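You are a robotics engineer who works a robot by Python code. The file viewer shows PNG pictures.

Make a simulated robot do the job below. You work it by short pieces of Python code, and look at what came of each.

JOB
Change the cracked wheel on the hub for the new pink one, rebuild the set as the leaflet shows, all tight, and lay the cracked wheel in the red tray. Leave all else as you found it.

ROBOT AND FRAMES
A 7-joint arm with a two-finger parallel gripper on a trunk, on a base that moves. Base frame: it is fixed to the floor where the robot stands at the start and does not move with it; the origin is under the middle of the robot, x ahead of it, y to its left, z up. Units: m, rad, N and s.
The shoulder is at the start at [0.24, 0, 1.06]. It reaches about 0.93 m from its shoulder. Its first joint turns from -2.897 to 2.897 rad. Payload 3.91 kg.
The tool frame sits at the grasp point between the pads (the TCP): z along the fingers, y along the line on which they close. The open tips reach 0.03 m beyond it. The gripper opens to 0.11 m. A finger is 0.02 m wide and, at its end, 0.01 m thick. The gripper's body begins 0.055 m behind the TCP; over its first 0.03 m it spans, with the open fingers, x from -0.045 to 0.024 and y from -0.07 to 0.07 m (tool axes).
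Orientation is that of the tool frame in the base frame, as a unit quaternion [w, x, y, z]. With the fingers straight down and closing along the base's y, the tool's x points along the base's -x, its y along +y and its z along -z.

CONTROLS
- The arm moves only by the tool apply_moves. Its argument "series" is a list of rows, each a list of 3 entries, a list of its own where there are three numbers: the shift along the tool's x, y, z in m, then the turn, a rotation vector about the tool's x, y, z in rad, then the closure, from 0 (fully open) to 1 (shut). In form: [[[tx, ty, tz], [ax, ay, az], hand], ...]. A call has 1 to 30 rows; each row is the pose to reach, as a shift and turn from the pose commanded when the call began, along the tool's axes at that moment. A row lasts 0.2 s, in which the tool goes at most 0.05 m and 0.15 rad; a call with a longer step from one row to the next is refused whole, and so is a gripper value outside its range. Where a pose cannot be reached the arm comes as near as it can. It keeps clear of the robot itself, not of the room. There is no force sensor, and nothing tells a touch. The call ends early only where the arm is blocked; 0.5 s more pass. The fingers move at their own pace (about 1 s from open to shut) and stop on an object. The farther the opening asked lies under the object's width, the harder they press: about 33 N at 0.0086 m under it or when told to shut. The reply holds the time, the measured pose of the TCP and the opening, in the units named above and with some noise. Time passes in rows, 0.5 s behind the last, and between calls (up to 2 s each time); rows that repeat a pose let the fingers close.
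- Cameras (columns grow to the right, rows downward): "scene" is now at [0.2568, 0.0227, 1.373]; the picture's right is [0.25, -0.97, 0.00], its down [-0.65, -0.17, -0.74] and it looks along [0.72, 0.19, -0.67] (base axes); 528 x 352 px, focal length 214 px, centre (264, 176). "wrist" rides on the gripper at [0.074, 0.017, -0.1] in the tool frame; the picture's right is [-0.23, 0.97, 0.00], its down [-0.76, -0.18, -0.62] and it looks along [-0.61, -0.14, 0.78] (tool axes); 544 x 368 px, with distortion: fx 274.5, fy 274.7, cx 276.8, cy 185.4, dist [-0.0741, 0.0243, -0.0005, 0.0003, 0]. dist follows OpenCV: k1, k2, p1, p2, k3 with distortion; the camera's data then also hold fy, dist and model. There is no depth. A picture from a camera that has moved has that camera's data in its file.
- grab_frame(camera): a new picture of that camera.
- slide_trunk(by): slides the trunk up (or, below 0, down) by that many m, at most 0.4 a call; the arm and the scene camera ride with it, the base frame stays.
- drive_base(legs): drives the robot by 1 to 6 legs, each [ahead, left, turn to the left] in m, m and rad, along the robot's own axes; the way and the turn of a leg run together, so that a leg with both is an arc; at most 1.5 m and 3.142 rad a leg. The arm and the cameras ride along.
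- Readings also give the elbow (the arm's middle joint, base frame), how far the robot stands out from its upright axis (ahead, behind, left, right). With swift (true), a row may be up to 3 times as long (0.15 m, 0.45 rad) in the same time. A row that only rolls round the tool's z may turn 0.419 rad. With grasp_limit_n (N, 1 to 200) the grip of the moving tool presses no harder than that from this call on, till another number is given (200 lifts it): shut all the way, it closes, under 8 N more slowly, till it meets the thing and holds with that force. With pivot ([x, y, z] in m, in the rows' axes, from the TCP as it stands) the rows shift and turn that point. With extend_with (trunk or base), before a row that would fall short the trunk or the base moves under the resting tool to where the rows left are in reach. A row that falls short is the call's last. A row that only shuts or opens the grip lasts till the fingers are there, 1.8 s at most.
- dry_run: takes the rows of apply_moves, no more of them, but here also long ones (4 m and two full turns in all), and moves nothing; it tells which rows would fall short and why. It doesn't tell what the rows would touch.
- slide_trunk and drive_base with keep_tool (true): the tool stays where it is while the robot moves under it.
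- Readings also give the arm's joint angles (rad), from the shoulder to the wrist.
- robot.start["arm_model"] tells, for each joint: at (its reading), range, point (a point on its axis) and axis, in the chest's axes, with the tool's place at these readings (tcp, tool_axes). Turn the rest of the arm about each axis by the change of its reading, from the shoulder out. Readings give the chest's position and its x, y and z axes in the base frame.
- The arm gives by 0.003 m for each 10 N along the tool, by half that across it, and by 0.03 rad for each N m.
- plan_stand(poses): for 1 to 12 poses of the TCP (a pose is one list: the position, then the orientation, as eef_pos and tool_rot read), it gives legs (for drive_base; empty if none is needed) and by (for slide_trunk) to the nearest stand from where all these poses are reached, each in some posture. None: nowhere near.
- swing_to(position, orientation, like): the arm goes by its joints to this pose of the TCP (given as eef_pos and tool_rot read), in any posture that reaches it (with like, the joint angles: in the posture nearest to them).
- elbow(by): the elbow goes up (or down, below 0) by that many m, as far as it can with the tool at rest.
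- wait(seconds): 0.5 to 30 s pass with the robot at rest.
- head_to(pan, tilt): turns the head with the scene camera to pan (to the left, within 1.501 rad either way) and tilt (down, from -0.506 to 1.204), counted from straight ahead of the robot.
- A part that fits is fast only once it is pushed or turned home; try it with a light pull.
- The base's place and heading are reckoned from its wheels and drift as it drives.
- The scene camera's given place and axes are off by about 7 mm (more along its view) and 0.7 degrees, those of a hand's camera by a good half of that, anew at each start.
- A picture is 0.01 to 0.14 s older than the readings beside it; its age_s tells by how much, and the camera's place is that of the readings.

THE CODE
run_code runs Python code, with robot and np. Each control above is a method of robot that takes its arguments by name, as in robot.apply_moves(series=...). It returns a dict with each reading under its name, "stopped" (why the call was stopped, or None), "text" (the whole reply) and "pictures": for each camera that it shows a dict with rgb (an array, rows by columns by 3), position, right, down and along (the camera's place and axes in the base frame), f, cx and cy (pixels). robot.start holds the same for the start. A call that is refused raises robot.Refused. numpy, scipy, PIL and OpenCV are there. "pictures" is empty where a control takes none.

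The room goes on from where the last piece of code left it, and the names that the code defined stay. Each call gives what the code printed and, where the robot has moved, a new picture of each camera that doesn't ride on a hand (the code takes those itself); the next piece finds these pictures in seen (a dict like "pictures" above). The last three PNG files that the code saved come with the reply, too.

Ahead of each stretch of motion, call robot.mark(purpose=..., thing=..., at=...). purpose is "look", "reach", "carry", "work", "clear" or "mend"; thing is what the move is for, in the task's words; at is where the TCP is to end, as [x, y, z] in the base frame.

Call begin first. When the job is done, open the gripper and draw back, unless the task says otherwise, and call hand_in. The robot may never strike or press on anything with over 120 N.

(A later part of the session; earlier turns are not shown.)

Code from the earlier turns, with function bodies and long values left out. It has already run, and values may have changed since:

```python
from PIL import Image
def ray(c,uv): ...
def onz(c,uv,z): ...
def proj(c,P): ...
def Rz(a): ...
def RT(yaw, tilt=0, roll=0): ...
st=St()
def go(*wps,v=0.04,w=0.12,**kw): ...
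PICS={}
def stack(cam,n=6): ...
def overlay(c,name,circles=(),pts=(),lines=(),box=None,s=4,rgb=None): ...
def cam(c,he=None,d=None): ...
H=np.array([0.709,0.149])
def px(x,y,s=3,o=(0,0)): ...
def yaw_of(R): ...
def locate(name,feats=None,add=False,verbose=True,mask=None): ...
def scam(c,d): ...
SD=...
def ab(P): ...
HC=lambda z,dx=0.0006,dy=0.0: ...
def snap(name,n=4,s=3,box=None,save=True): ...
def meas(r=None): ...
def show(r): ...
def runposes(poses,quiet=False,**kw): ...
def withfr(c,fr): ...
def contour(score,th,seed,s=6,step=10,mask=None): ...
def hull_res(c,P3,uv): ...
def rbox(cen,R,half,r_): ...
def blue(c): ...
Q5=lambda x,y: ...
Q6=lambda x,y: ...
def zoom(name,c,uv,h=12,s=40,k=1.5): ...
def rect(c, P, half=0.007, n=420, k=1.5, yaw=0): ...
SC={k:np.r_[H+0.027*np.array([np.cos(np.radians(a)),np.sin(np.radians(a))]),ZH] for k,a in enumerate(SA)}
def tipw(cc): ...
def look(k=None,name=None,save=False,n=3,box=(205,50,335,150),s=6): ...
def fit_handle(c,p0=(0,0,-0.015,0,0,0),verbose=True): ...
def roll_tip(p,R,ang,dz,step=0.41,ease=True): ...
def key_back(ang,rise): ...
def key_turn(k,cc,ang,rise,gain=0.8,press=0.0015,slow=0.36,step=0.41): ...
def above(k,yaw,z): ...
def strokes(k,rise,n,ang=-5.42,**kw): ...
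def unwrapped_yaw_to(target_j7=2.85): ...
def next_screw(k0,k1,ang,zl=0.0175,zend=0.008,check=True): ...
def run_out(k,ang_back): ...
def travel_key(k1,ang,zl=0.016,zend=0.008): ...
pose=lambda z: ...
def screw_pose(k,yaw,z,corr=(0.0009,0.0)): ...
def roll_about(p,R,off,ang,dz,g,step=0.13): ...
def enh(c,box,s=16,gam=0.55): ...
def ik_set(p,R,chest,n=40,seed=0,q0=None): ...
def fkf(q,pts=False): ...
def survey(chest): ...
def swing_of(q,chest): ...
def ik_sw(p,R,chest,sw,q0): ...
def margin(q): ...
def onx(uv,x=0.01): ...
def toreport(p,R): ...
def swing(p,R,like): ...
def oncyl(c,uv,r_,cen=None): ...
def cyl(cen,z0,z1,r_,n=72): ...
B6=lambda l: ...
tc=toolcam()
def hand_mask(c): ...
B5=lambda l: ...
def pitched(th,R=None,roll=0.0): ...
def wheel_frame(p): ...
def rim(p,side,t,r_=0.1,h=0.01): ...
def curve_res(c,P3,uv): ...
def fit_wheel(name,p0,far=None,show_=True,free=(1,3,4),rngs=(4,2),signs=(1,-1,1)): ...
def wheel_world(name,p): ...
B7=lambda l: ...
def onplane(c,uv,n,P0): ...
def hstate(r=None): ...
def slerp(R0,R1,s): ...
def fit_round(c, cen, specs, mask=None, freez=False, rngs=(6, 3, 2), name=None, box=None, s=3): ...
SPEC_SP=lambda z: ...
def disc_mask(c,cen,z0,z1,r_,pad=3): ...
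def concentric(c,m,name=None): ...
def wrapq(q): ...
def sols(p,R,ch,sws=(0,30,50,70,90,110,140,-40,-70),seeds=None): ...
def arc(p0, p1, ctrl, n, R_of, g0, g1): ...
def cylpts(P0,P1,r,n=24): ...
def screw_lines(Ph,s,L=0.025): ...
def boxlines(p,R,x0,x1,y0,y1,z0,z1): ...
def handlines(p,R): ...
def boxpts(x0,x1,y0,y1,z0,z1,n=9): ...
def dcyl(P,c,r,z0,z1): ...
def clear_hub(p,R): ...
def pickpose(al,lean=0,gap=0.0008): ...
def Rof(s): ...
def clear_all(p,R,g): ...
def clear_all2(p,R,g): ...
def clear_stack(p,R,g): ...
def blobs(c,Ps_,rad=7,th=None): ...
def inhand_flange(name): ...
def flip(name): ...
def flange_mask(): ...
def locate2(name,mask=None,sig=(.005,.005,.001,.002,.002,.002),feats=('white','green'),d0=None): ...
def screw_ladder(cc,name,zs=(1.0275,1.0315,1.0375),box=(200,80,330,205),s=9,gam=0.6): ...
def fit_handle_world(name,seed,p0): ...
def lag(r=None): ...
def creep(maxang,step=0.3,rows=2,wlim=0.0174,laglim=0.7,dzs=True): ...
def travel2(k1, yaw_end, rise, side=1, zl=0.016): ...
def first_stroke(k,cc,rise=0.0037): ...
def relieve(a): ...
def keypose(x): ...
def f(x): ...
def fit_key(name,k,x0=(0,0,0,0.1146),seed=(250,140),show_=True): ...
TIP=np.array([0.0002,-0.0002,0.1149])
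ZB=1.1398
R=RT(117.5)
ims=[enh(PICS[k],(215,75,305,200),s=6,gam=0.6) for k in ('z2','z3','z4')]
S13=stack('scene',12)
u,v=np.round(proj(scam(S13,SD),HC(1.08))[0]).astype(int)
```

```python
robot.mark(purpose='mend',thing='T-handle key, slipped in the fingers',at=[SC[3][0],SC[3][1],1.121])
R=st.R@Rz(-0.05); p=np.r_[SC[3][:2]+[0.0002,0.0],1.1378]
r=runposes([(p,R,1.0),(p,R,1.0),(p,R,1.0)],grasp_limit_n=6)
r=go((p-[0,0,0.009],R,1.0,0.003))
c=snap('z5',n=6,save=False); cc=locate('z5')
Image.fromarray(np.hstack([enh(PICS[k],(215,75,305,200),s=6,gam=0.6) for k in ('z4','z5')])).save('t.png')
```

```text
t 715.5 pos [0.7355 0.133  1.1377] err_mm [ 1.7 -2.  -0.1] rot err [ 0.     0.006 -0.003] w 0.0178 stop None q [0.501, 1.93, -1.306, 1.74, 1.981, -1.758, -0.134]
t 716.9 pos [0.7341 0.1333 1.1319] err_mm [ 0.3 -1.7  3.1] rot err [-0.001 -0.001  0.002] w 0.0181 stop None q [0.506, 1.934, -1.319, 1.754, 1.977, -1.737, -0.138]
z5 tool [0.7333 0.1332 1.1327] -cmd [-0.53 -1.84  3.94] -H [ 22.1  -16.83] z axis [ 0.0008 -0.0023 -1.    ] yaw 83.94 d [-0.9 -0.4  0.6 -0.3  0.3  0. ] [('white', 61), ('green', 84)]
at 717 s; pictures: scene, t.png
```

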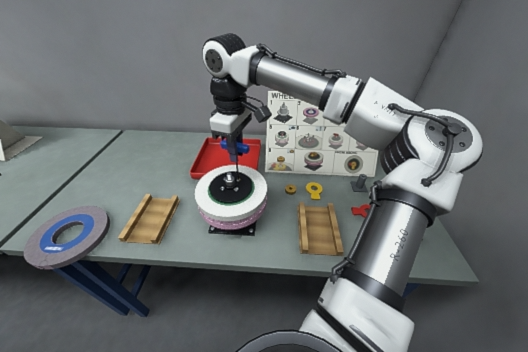

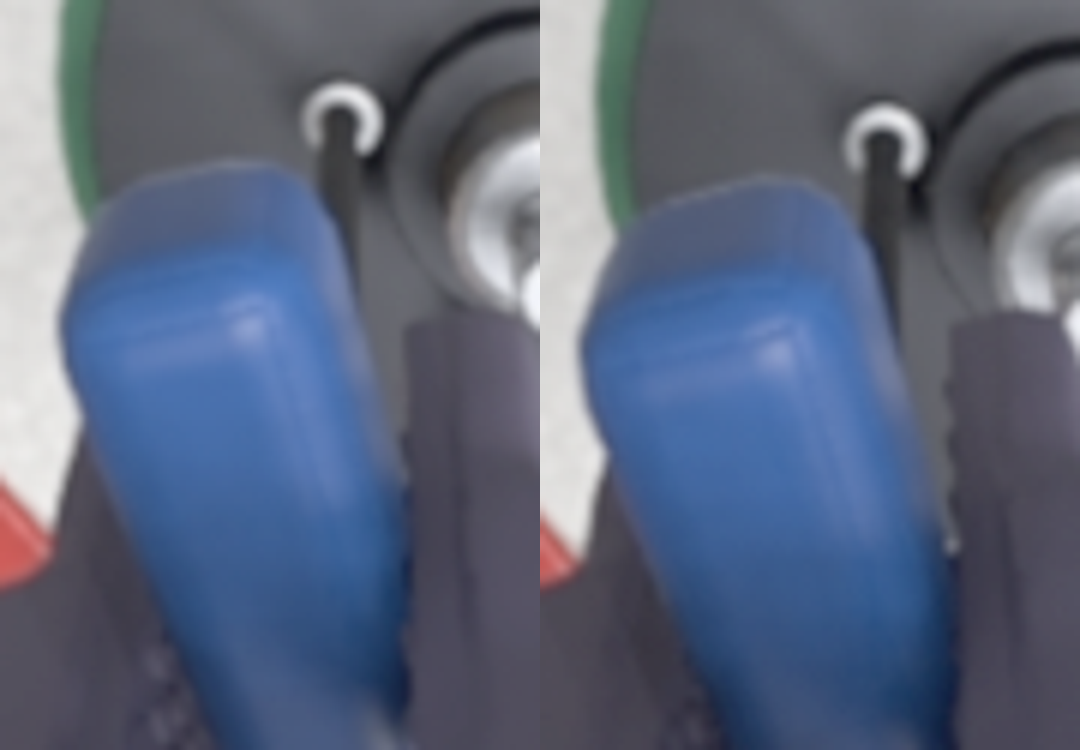

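```python
st.p=st.p+np.array([-0.0003,-0.0015,0])   # re-sync: the hand rests this far from my record
R=st.R@Rz(-0.02)
r=go((np.r_[SC[3][:2],1.1168],R,1.0,0.003))
r=runposes([(np.r_[SC[3][:2],1.1185],R,1.0),(np.r_[SC[3][:2],1.1195],R,1.0)],grasp_limit_n=200)
c=snap('z6',n=8,save=False); cc=locate('z6')
print('tip in tool',cc['tR'].T@(np.r_[SC[3][:2],1.0246]-cc['tp']))
Image.fromarray(np.hstack([enh(PICS[k],(215,75,305,200),s=6,gam=0.6) for k in ('k27','z6')])).save('t.png')
```

```text
t 718.4 pos [0.7339 0.1341 1.1212] err_mm [ 0.3 -0.9  4.4] rot err [-0.001 -0.001  0.004] w 0.0181 stop None q [0.504, 1.913, -1.332, 1.77, 1.958, -1.724, -0.148]
t 719.1 pos [0.7344 0.1343 1.1208] err_mm [ 0.8 -0.7  1.3] rot err [-0.003  0.     0.001] w 0.0171 stop None q [0.503, 1.913, -1.332, 1.77, 1.957, -1.726, -0.147]
z6 tool [0.7337 0.1347 1.1204] -cmd [ 0.16 -0.31  0.87] -H [ 22.58 -15.3 ] z axis [ 0.0001 -0.004  -1.    ] yaw 85.01 d [-0.9 -0.2  0.4 -0.3  0.2  0. ] [('white', 61), ('green', 82)]
tip in tool [-0.0007  0.0002  0.0958]
at 719 s; pictures: scene, t.png
```

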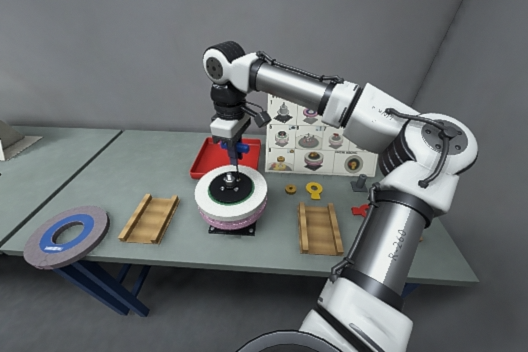

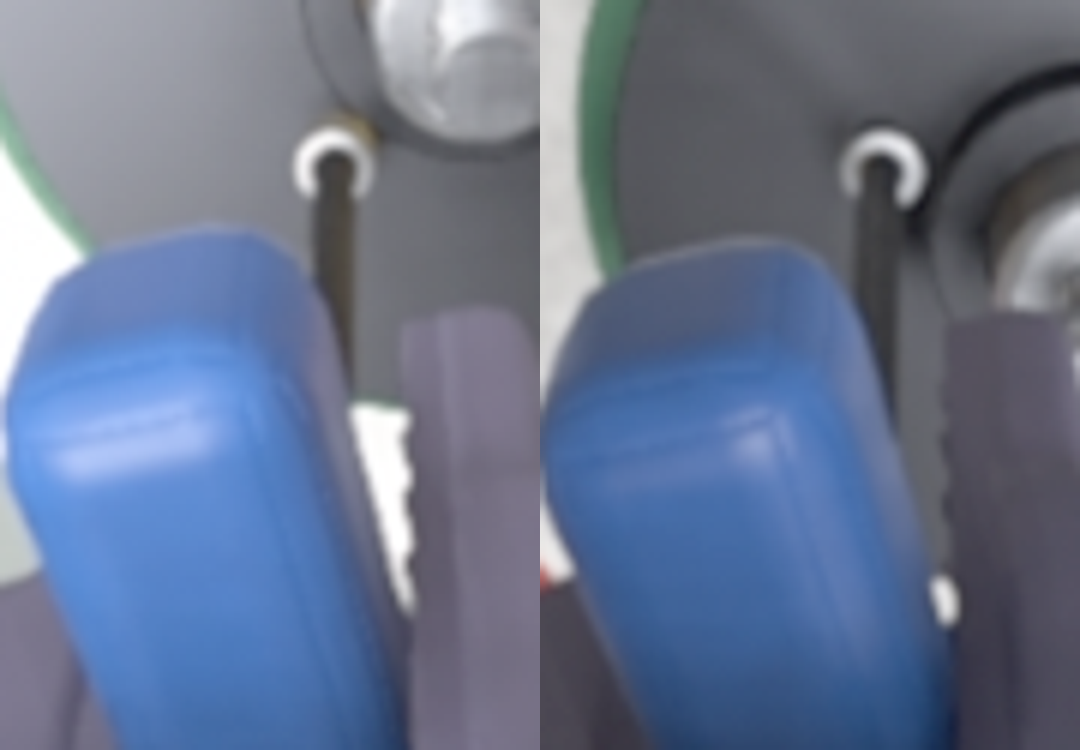

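```python
TIP=np.array([-0.0005,0.0002,0.0958]); ZB=1.1204
robot.mark(purpose='work',thing='tighten flange screw, far right',at=[SC[3][0],SC[3][1],ZB])
r=runposes(roll_tip(st.p,st.R,0.3,0,step=0.15,ease=False),quiet=True); print(r['gripper_width'],lag())
tot,hit=creep(1.0,step=0.2,rows=2,wlim=0.01735,laglim=1.2,dzs=False)
cc=look(3,'b',True)
```

```text
0.0171 0.7445621179571162
  +0.20 w 0.0171 lag 1.04 j7 0.323 z 0.4
  +0.40 w 0.0171 lag 0.91 j7 0.524 z 0.4
  +0.60 w 0.0179 lag 1.17 j7 0.710 z 0.3
  screw 3 tip off [-0.19  0.21] rise -0.06 -cmd [-0.04 -0.1   0.84] tilt [ 0.2 -2.3] yaw lag 1.26 j7 0.71 w 0.0179
at 722 s; pictures: scene, b.png
```

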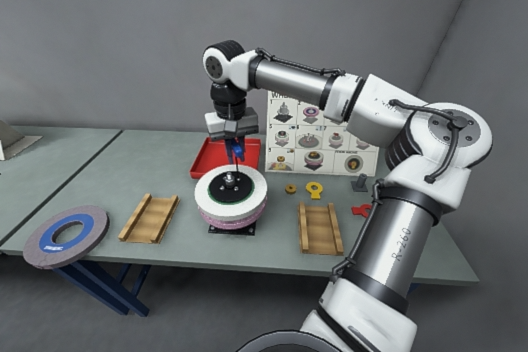

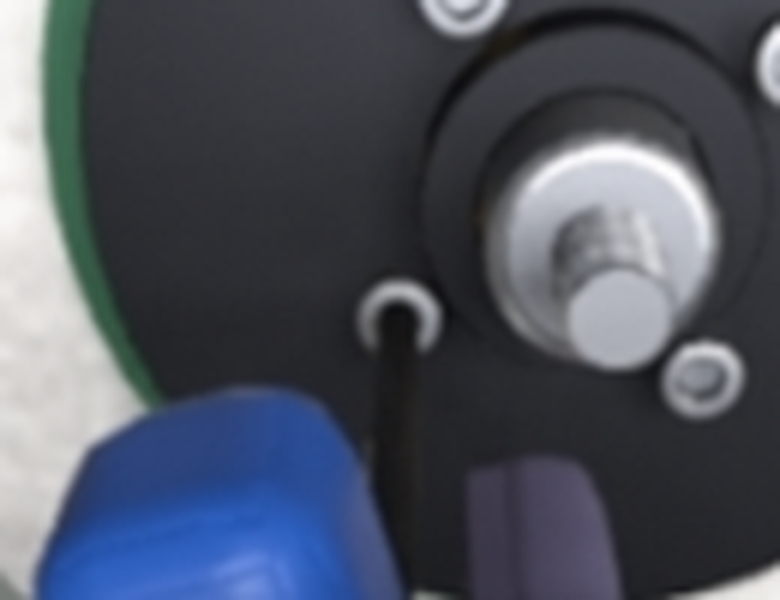

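```python
def back(a,dz=0.0):
    r=runposes(roll_tip(st.p,st.R,-a,dz,step=0.11,ease=False),quiet=True); cc=look(None,'b',True)
    l=(yaw_of(cc['tR'])-yaw_of(st.R)+180)%360-180
    print('  back %.3f w %.4f lag %.2f j7 %.3f z %.2f zerr %.2f'%(a,r['gripper_width'],l,r['joint angles'][6],1000*(cc['tp'][2]-ZB),1000*(cc['tp'][2]-st.p[2]))); return l,cc
l,cc=back(0.09)
l,cc=back(0.03)
```

```text
back 0.090 w 0.0174 lag -0.89 j7 0.663 z -0.04 zerr 0.86
  back 0.030 w 0.0172 lag -0.37 j7 0.627 z -0.05 zerr 0.85
at 723 s; pictures: scene, b.png
```

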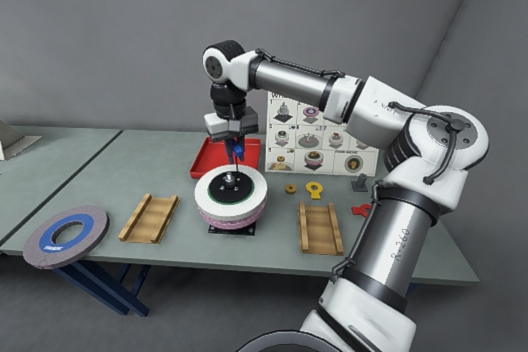

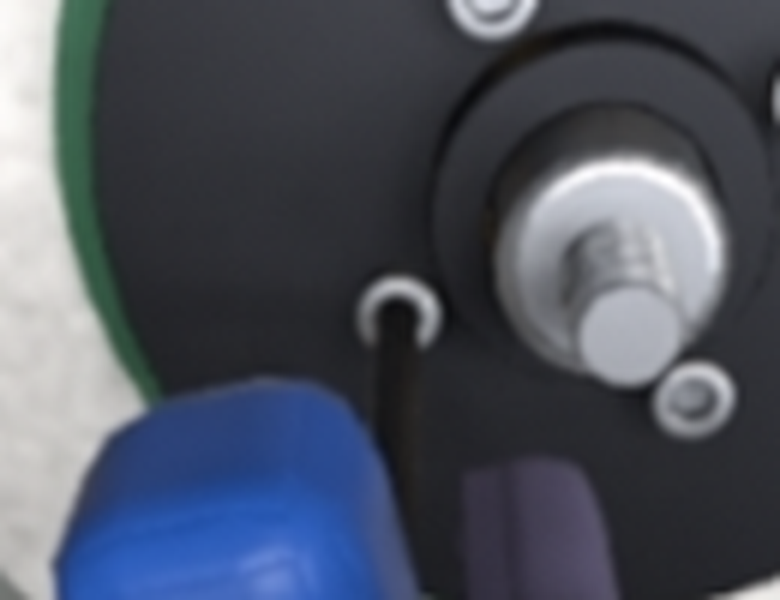

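```python
l,cc=back(0.035)
l,cc=back(0.035)
```

```text
back 0.035 w 0.0172 lag 0.30 j7 0.585 z -0.05 zerr 0.85
  back 0.035 w 0.0172 lag 0.33 j7 0.548 z -0.03 zerr 0.87
at 725 s; pictures: scene, b.png
```

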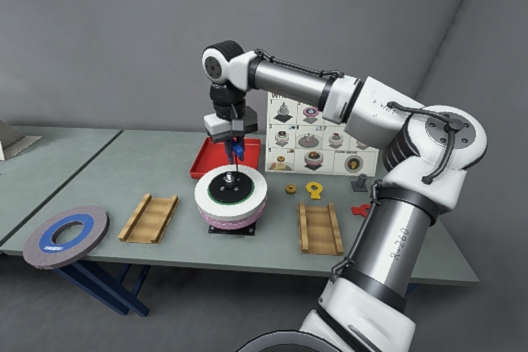

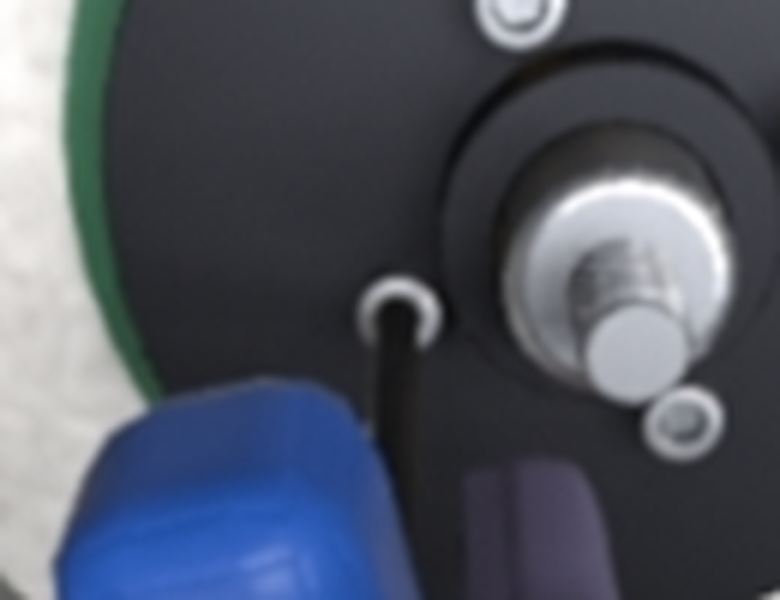

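```python
r=go((np.r_[st.p[:2],ZB+0.004],None,1.0,0.003),(np.r_[st.p[:2],ZB+0.008],None,1.0,0.004)); cc=look(3,'b',True,n=6)
t=dict(tc); t['rgb']=PICS['b']['rgb']
overlay(t,'t.png',pts=[TIP],lines=cylpts(TIP*[1,1,0]+[0,0,0.03],TIP,0.0024)[1:],box=(255,85,287,120),s=26)
```

```text
t 725.4 pos [0.7355 0.1354 1.1205] err_mm [ 2.3  0.4 -7.9] rot err [-0.001  0.008  0.011] w 0.0172 stop None q [0.511, 1.951, -1.356, 1.765, 1.993, -1.696, 0.541]
  screw 3 tip off [0.16 0.49] rise -0.05 -cmd [ 0.99  0.3  -8.05] tilt [-7.  -3.4] yaw lag 0.56 j7 0.541 w 0.0172
at 725 s; pictures: scene, b.png, t.png
```

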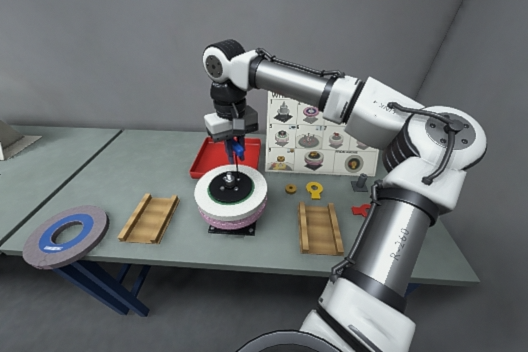

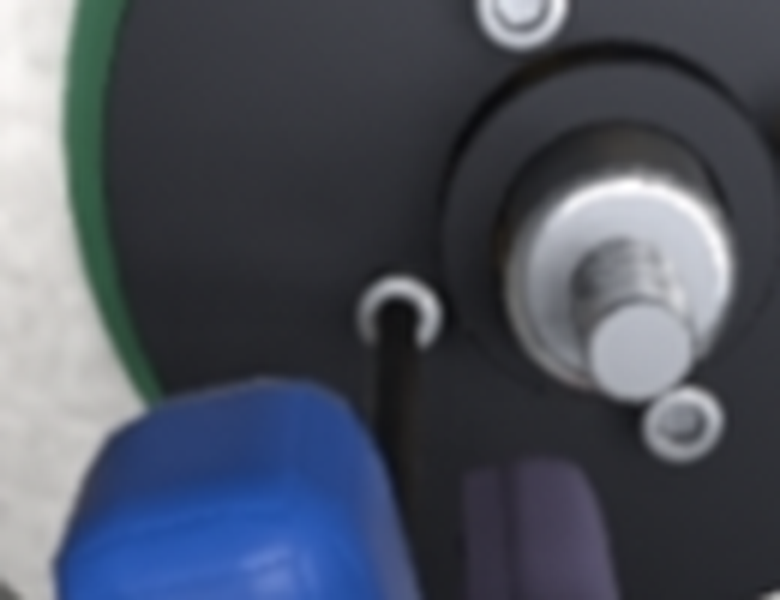

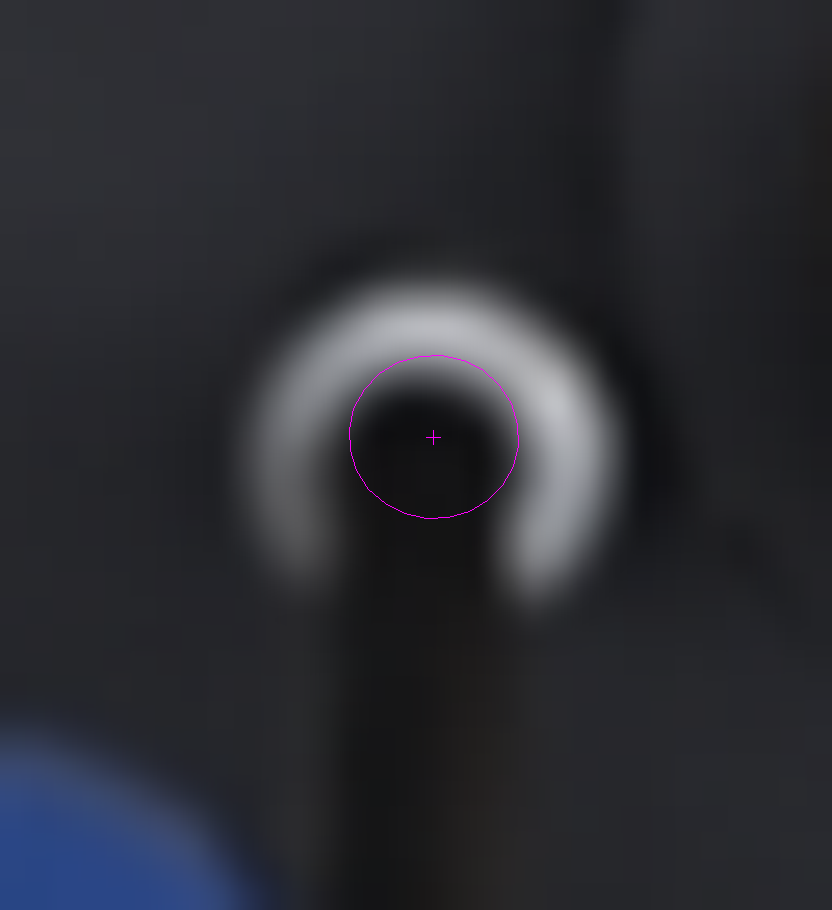

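```python
robot.mark(purpose='mend',thing='T-handle key, stuck in the far right screw',at=[SC[3][0],SC[3][1],ZB+0.008])
cc=look(3)
for i in range(3):
    l,cc=back(0.05)
    if cc['tp'][2]-ZB>0.004: break
```

```text
screw 3 tip off [0.08 0.48] rise -0.03 -cmd [ 0.74  0.27 -8.03] tilt [-5.2 -3.3] yaw lag 0.56 j7 0.541 w 0.0172
  back 0.050 w 0.0172 lag -0.49 j7 0.511 z 0.04 zerr -7.96
  back 0.050 w 0.0172 lag 0.10 j7 0.456 z 0.21 zerr -7.79
  back 0.050 w 0.0172 lag -0.46 j7 0.419 z 8.70 zerr 0.70
at 727 s; pictures: scene, b.png
```

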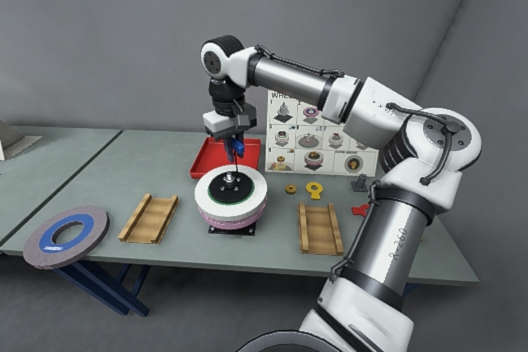

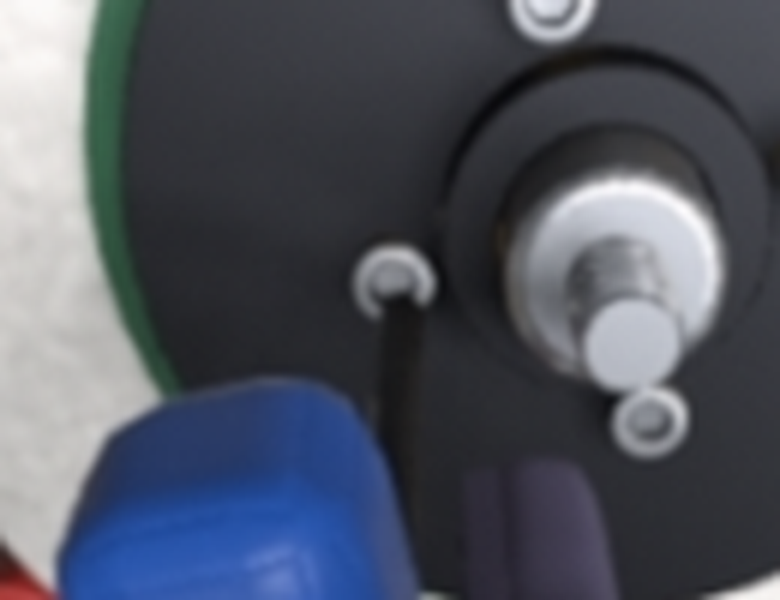

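```python
def travel3(k1,yaw_end,side=1,zl=0.016):
    # the key is already out of the socket
    ang=-((np.radians(yaw_end-yaw_of(st.R)))%(2*np.pi))
    t0=st.p+st.R@TIP; done=-0.1; ps=[(np.r_[st.p[:2],ZB+zl-0.002],st.R@Rz(done),1.0)]
    a0=np.arctan2(*(t0[:2]-H)[::-1]); a1=np.arctan2(*(SC[k1][:2]-H)[::-1]); da=(a1-a0+np.pi)%(2*np.pi)-np.pi
    if abs(da)>2.5 and np.sign(da)!=side: da+=side*2*np.pi
    n=6 if abs(da)>2.5 else 4; stp=min(0.145,(done-ang)/n)
    for i in range(1,n+1):
        u=i/n; u=0.5*u+0.5*(3*u*u-2*u**3); a=a0+da*u; done-=stp; R1=st.R@Rz(done)
        xy=H+(0.027+0.003*np.sin(np.pi*u))*np.array([np.cos(a),np.sin(a)]) if i<n else SC[k1][:2]
        ps.append((np.r_[xy-(R1@TIP)[:2],ZB+(zl if i<n else 0.0095)],R1,1.0))
    p,R,_=ps[-1]
    ps+=roll_tip(p,R,ang-done,-0.0015) if abs(ang-done)>0.01 else [(p-[0,0,0.0015],R,1.0)]
    return runposes(ps,quiet=True)
c=snap('z7',n=8,save=False); t=dict(tc); t['rgb']=c['rgb']
overlay(t,'t.png',pts=[TIP],lines=cylpts(TIP*[1,1,0]+[0,0,0.03],TIP,0.0024)[1:],box=(255,85,287,120),s=26)
robot.mark(purpose='work',thing='tighten flange screw, near left',at=[SC[2][0],SC[2][1],ZB])
travel3(2,120.0,side=-1); cc=look(2,'b',True,n=8)
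t=dict(tc); t['rgb']=PICS['b']['rgb']
overlay(t,'t2.png',pts=[TIP],lines=cylpts(TIP*[1,1,0]+[0,0,0.03],TIP,0.0024)[1:],box=(255,85,287,120),s=26)
```

```text
screw 2 tip off [1.16 0.15] rise 7.69 -cmd [ 0.46  0.5  -0.31] tilt [ 7.3 -3.6] yaw lag 0.13 j7 -0.597 w 0.0172
at 729 s; pictures: scene, t.png, b.png, t2.png
```

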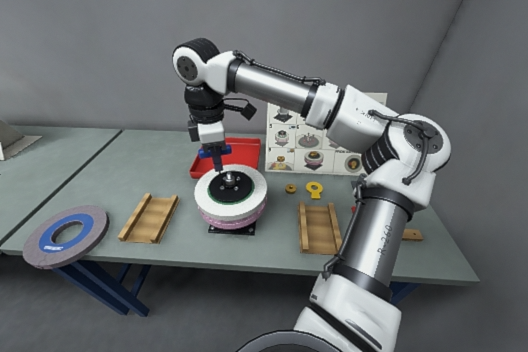

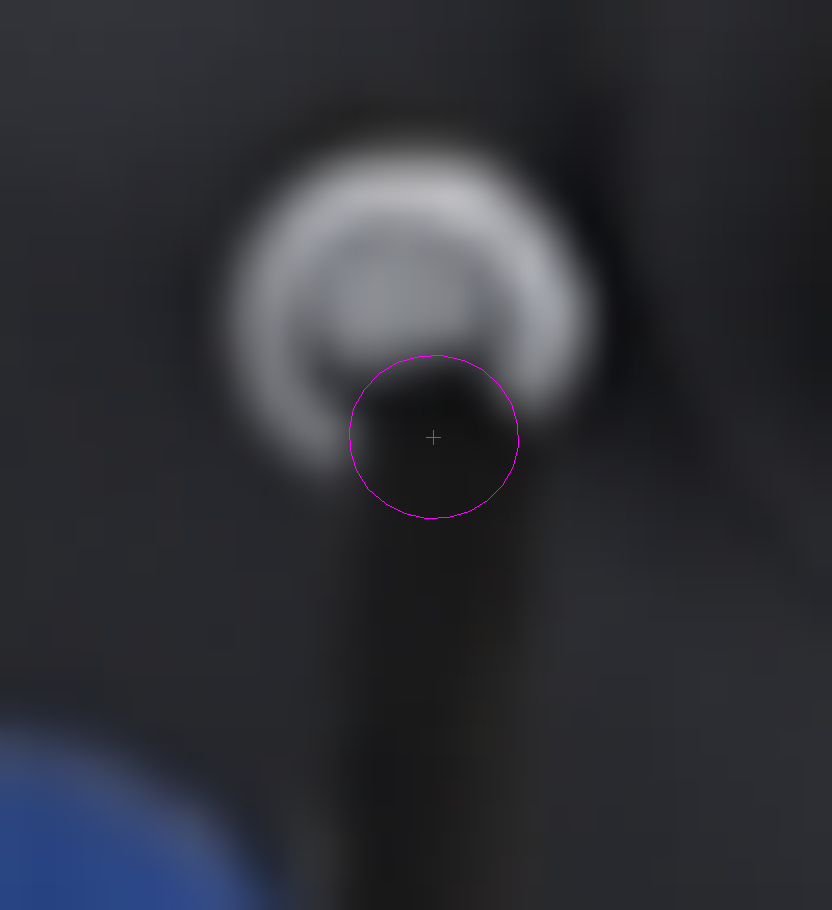

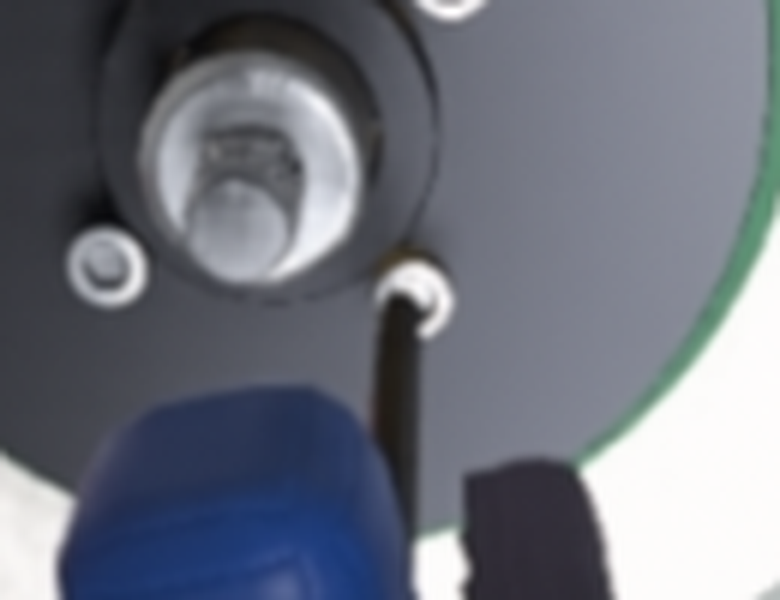

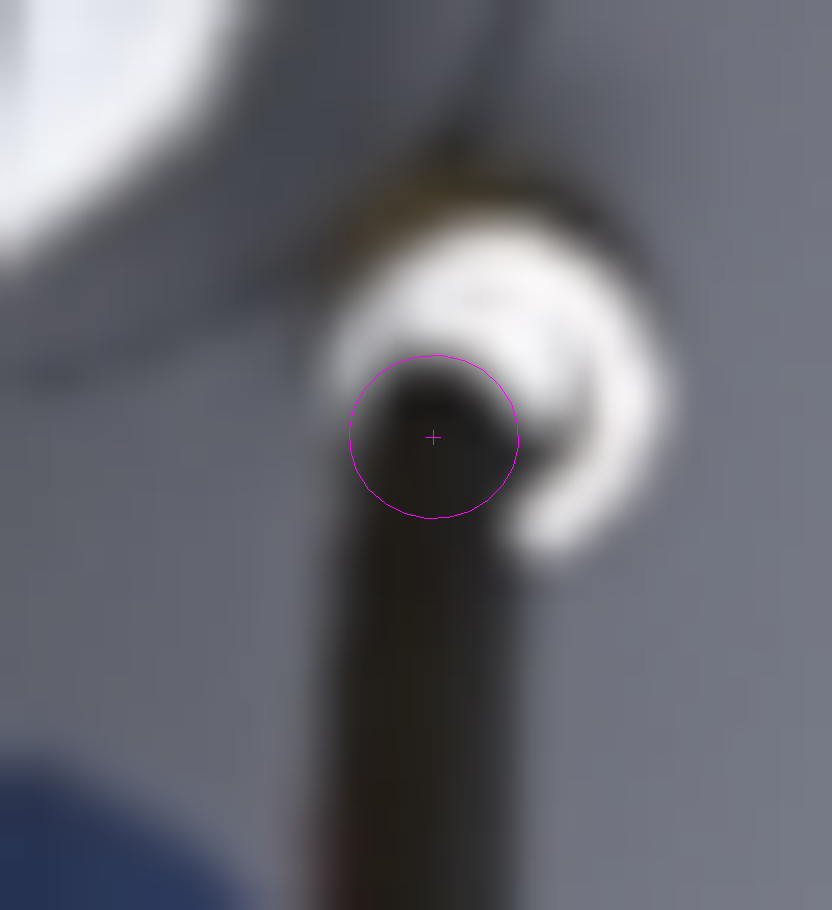

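```python
Sx=onz(cc,px(498,388,26,(255,85)),1.0273); print(np.round(1000*(Sx-SC[2]),2))
SC[2][:2]=SC[2][:2]+0.6*(Sx-SC[2])[:2]
key_turn(2,cc,0.36,0.0,gain=1.0); print(st.last['gripper_width'],lag()); cc=look(2,'b',True)
```

```text
[-0.63  0.04  0.  ]
0.0172 0.12011009845815579
  screw 2 tip off [-0.34 -0.84] rise 2.86 -cmd [ 0.8  -0.47  3.66] tilt [ 0.2 -2.3] yaw lag 0.25 j7 -0.25 w 0.0172
at 731 s; pictures: scene, b.png
```

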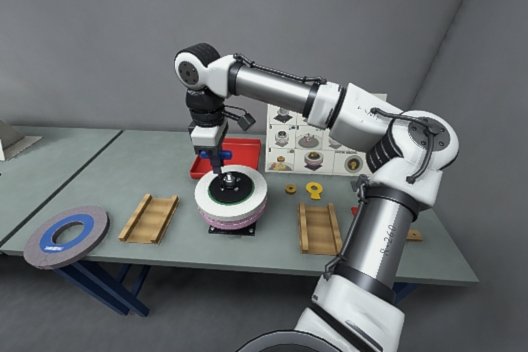

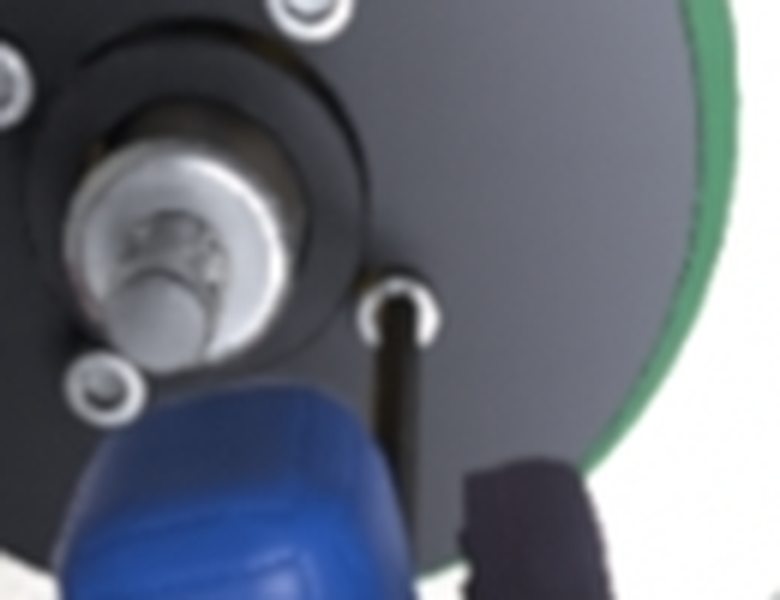

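```python
d=(SC[2]-tipw(cc))[:2]
p=np.r_[st.p[:2]+0.8*d,ZB+0.0022]; R=st.R@Rz(-0.14)
ps=[(p,R,1.0),(p-[0,0,0.001],R@Rz(-0.14),1.0),(p-[0,0,0.002],R@Rz(-0.26),1.0)]
p,R,_=ps[-1]; ps+=roll_tip(p,R,0.6,-0.0008,step=0.125,ease=False)
runposes(ps,quiet=True); print(st.last['gripper_width'],lag()); cc=look(2,'b',True)
```

```text
0.0172 0.30294209805936134
  screw 2 tip off [0.22 0.52] rise -0.46 -cmd [1.26 0.31 0.14] tilt [ 0.  -1.8] yaw lag 0.33 j7 -0.061 w 0.0172
at 733 s; pictures: scene, b.png
```

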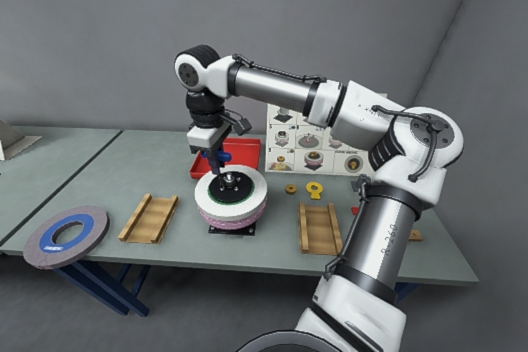

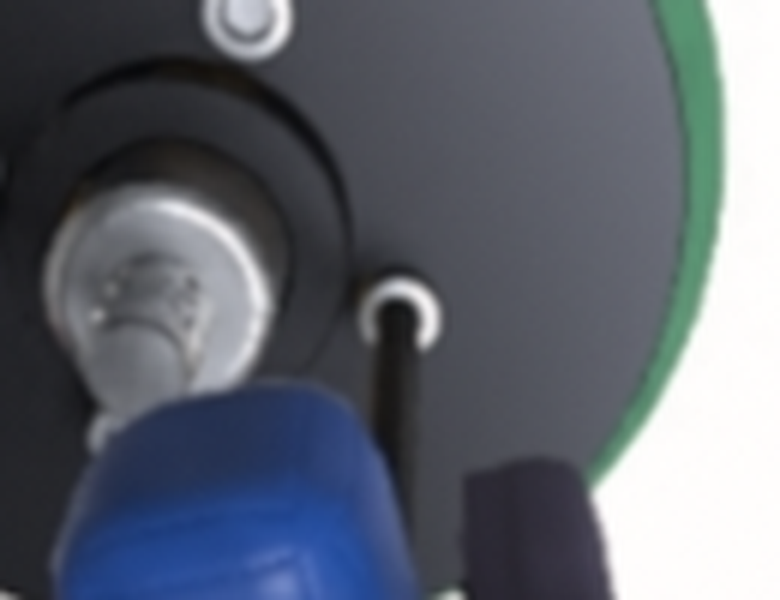

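```python
def tighten(k,pre,maxang):
    r=runposes(roll_tip(st.p,st.R,pre,-0.0008,step=0.25,ease=False),quiet=True); print('  pre',r['gripper_width'],round(lag(),2))
    if r['gripper_width']>0.01735: return True
    tot,hit=creep(maxang,step=0.2,rows=2,wlim=0.01735,laglim=1.25,dzs=False); return hit
def free_key(k):
    w=st.last['gripper_width']; a=0.07+max(0,w-0.0173)/0.02
    ps=roll_tip(st.p,st.R,-a,0.0005,step=0.1,ease=False); p,R,_=ps[-1]
    ps+=roll_tip(p,R,-0.1,ZB+0.006-p[2],step=0.05,ease=False); p,R,_=ps[-1]
    ps+=roll_tip(p,R,-0.12,0,step=0.04,ease=False)
    runposes(ps,quiet=True); cc=look(k,'b',True)
    for i in range(3):
        if cc['tp'][2]-ZB>0.004: break
        l,cc=back(0.05)
    return cc['tp'][2]-ZB>0.004
hit=tighten(2,1.0,1.8); cc=look(2,'b',True); print(hit)
```

```text
pre 0.0172 0.6
  +0.20 w 0.0172 lag 0.65 j7 1.127 z -0.1
  +0.40 w 0.0172 lag 0.56 j7 1.323 z -0.1
  +0.60 w 0.0172 lag 0.89 j7 1.525 z -0.1
  +0.80 w 0.0172 lag 0.85 j7 1.719 z -0.1
  +1.00 w 0.0177 lag 1.27 j7 1.918 z -0.1
  screw 2 tip off [0.13 0.85] rise -0.41 -cmd [ 0.99 -0.06  0.99] tilt [1.9 5.4] yaw lag 1.41 j7 1.918 w 0.0177
True
at 738 s; pictures: scene, b.png
```

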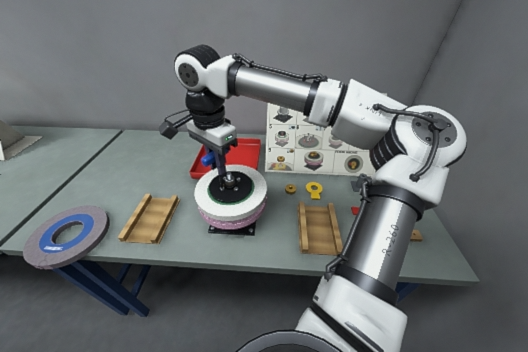

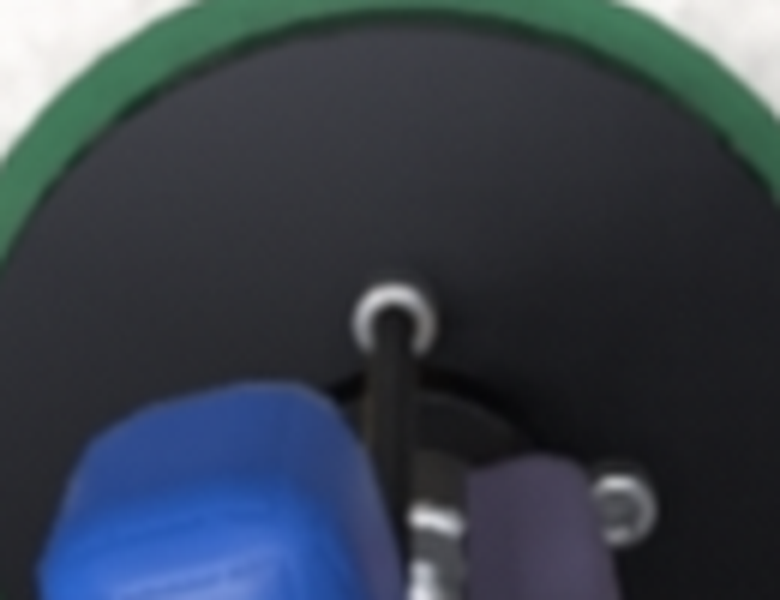

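```python
ok=free_key(2); print(ok,yaw_of(st.R))
if ok:
    robot.mark(purpose='work',thing='tighten flange screw, far left',at=[SC[1][0],SC[1][1],ZB])
    travel3(1,110.0); cc=look(1,'b',True,n=8)
    t=dict(tc); t['rgb']=PICS['b']['rgb']
    overlay(t,'t2.png',pts=[TIP],lines=cylpts(TIP*[1,1,0]+[0,0,0.03],TIP,0.0024)[1:],box=(255,85,287,120),s=26)
```

```text
screw 2 tip off [-0.24  0.58] rise 0.14 -cmd [ 0.84  0.92 -5.86] tilt [-0.4 -7.5] yaw lag 0.0 j7 1.656 w 0.0172
  back 0.050 w 0.0172 lag 0.03 j7 1.607 z 5.55 zerr -0.45
True -6.05071492878109
  screw 1 tip off [0.68 0.46] rise 6.82 -cmd [ 0.79  0.58 -1.18] tilt [-1.1 -1.2] yaw lag 0.04 j7 -0.499 w 0.0172
at 743 s; pictures: scene, b.png, t2.png
```

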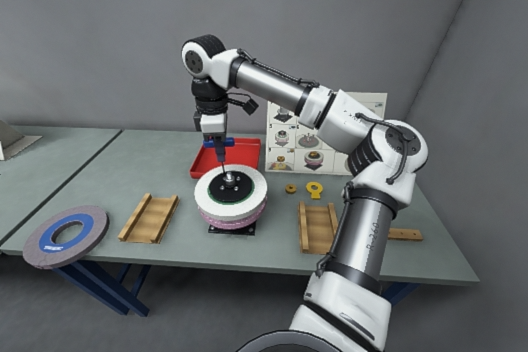

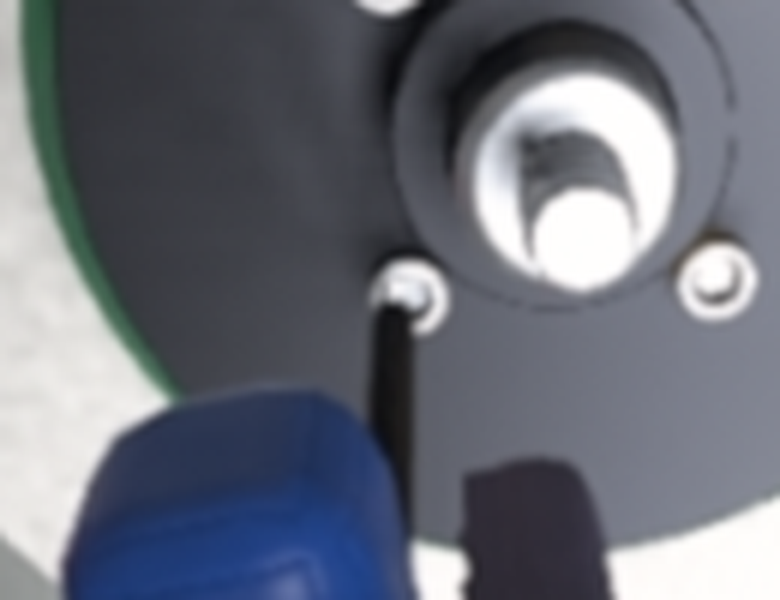

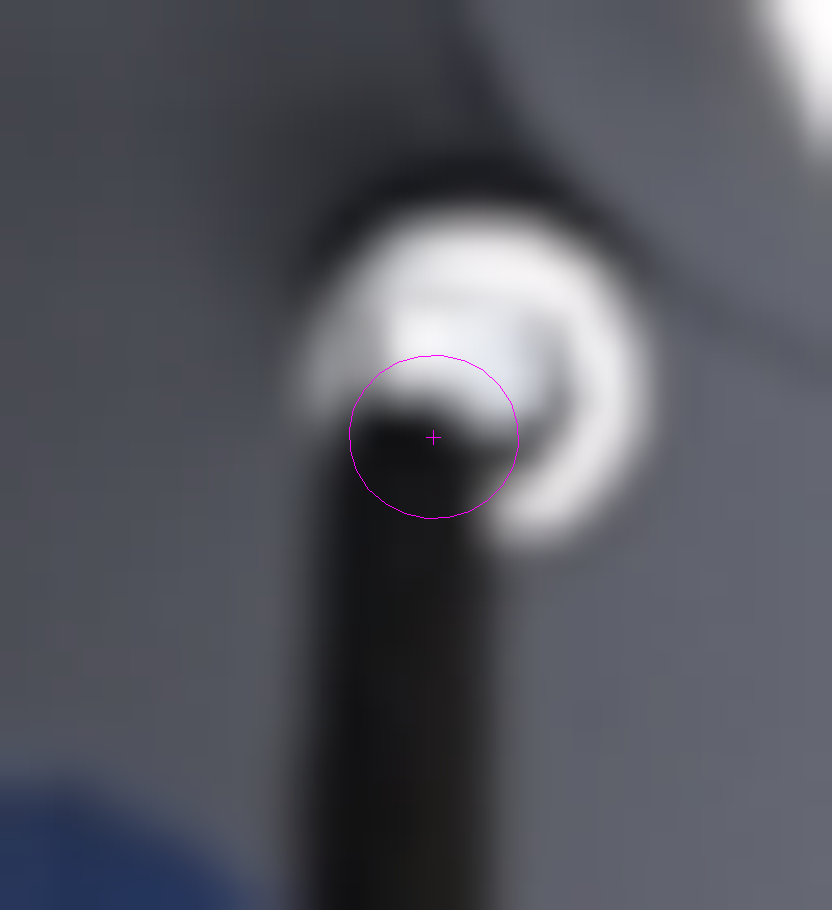

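```python
def set_tip(uv):
    global TIP
    o_,d_=ray(tc,px(*uv,26,(255,85))); T=o_+d_*(TIP[2]-o_[2])/d_[2]; print('TIP',TIP,'->',T); TIP=T
def set_sc(k,cc,uv,gain=0.8):
    Sx=onz(cc,px(*uv,26,(255,85)),1.0273); print('screw',np.round(1000*(Sx-SC[k]),2)); SC[k][:2]+=gain*(Sx-SC[k])[:2]
set_tip((407,468)); set_sc(1,cc,(475,378)); print((tipw(cc)-SC[1])*1000)
key_turn(1,cc,0.5,0.0,gain=1.0,slow=0.5); print(st.last['gripper_width'],lag()); cc=look(1,'b',True)
```

```text
TIP [-0.0005  0.0002  0.0958] -> [-0.0012 -0.0007  0.0958]
screw [-0.42  0.14  0.  ]
[1.651  1.3415 4.1144]
0.0172 0.5346411389369621
  screw 1 tip off [0.32 0.62] rise -0.67 -cmd [0.63 1.38 0.13] tilt [ 3.8 -3.2] yaw lag 0.52 j7 -0.016 w 0.0172
at 745 s; pictures: scene, b.png
```

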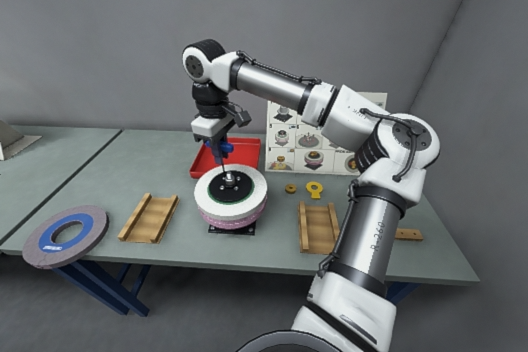

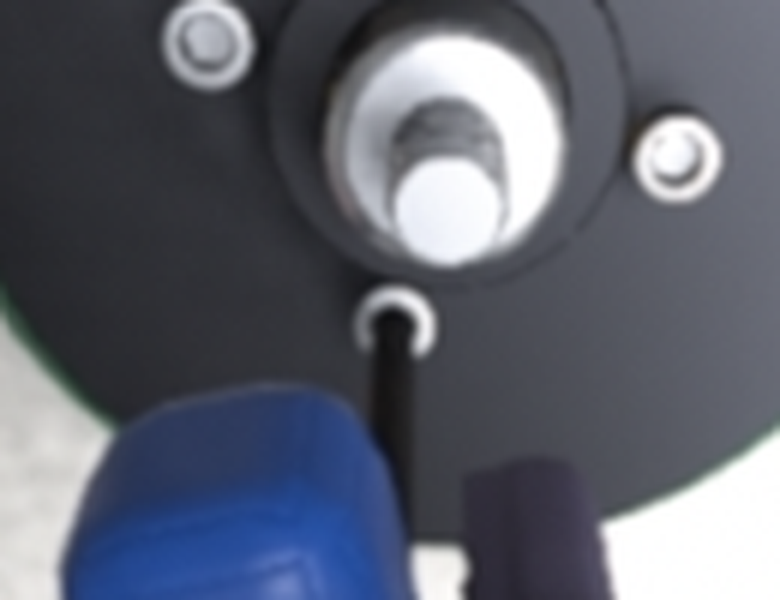

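```python
def free_key(k):
    w=st.last['gripper_width']; a=0.07+max(0,w-0.0173)/0.02
    ps=roll_tip(st.p,st.R,-a,0.0005,step=0.1,ease=False); p,R,_=ps[-1]
    ps+=roll_tip(p,R,-0.1,ZB+0.006-p[2],step=0.05,ease=False); p,R,_=ps[-1]
    ps+=roll_tip(p,R,-0.165,0,step=0.042,ease=False)
    runposes(ps,quiet=True); cc=look(k,'b',True)
    for i in range(2):
        if cc['tp'][2]-ZB>0.0035: break
        l,cc=back(0.05)
    return cc['tp'][2]-ZB>0.0035
hit=tighten(1,0.7,2.0); cc=look(1,'b',True); print(hit)
if hit:
    ok=free_key(1); print(ok,yaw_of(st.R))
    if ok:
        robot.mark(purpose='work',thing='tighten flange screw, near right',at=[SC[0][0],SC[0][1],ZB])
        travel3(0,107.0,side=-1); cc=look(0,'b',True,n=8)
        t=dict(tc); t['rgb']=PICS['b']['rgb']
        overlay(t,'t2.png',pts=[TIP],lines=cylpts(TIP*[1,1,0]+[0,0,0.03],TIP,0.0024)[1:],box=(255,85,287,120),s=26)
```

```text
pre 0.0172 0.44
  +0.20 w 0.0172 lag 0.59 j7 0.843 z -1.1
  +0.40 w 0.0172 lag 0.79 j7 1.049 z -1.1
  +0.60 w 0.0172 lag 0.81 j7 1.241 z -1.1
  +0.80 w 0.0183 lag 1.27 j7 1.442 z -1.2
  screw 1 tip off [ 0.34 -0.73] rise -0.53 -cmd [ 1.12 -0.59  1.07] tilt [-1.2  3.1] yaw lag 1.21 j7 1.442 w 0.0183
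True
  screw 1 tip off [0.43 0.55] rise 4.66 -cmd [ 0.88  1.28 -1.34] tilt [ 2.4 -2.8] yaw lag 0.12 j7 1.098 w 0.0169
True 17.467316086372033
  screw 0 tip off [ 0.45 -0.47] rise 7.58 -cmd [ 0.37 -0.34 -0.42] tilt [ 0.8 -1.4] yaw lag 0.07 j7 -0.428 w 0.0169
at 753 s; pictures: scene, b.png, t2.png
```

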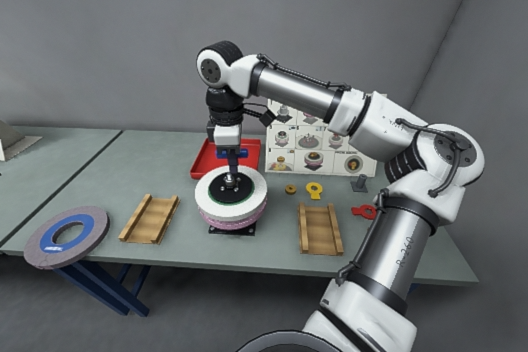

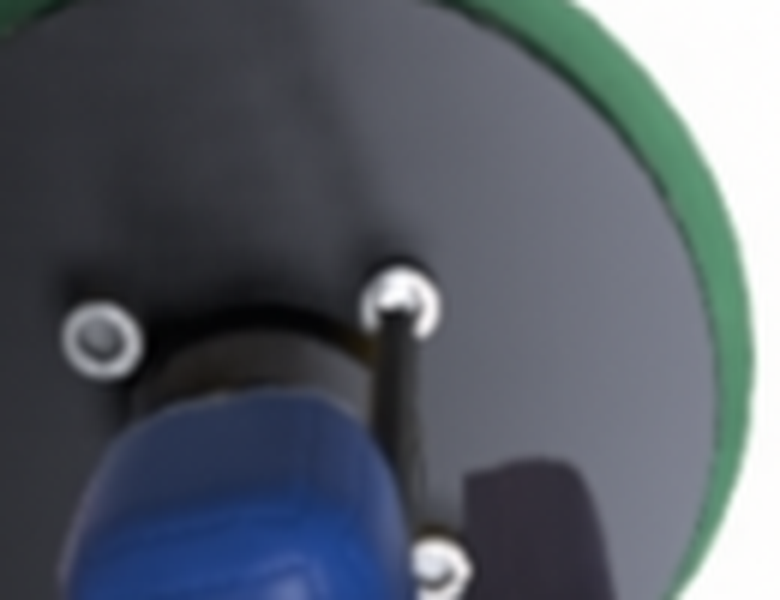

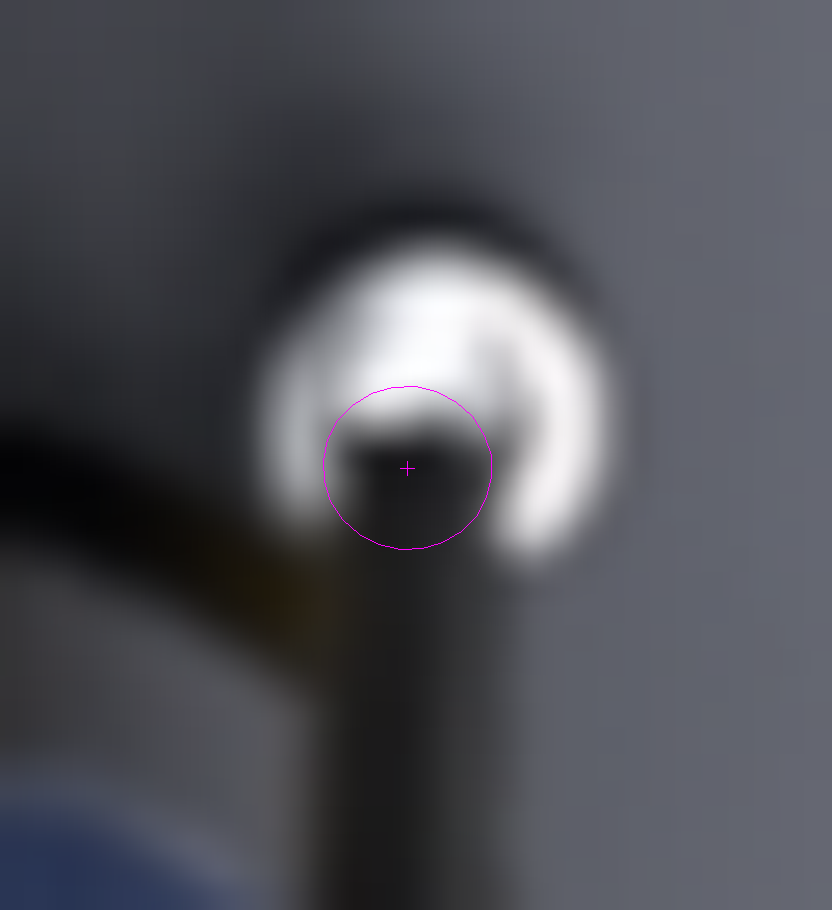

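```python
set_tip((416,490)); set_sc(0,cc,(434,412)); print((tipw(cc)-SC[0])*1000)
ZB=1.1200
key_turn(0,cc,0.5,0.0,gain=1.0,slow=0.5); print(st.last['gripper_width'],lag()); cc=look(0,'b',True)
```

```text
TIP [-0.0012 -0.0007  0.0958] -> [-0.0019 -0.0006  0.0958]
screw [-0.24 -0.31  0.  ]
[0.3437 0.4032 4.8822]
0.0169 0.4523161540586784
  screw 0 tip off [0.3  0.45] rise -0.14 -cmd [0.71 0.05 0.66] tilt [ 0.6 -0.9] yaw lag 0.48 j7 0.04 w 0.0169
at 755 s; pictures: scene, b.png
```

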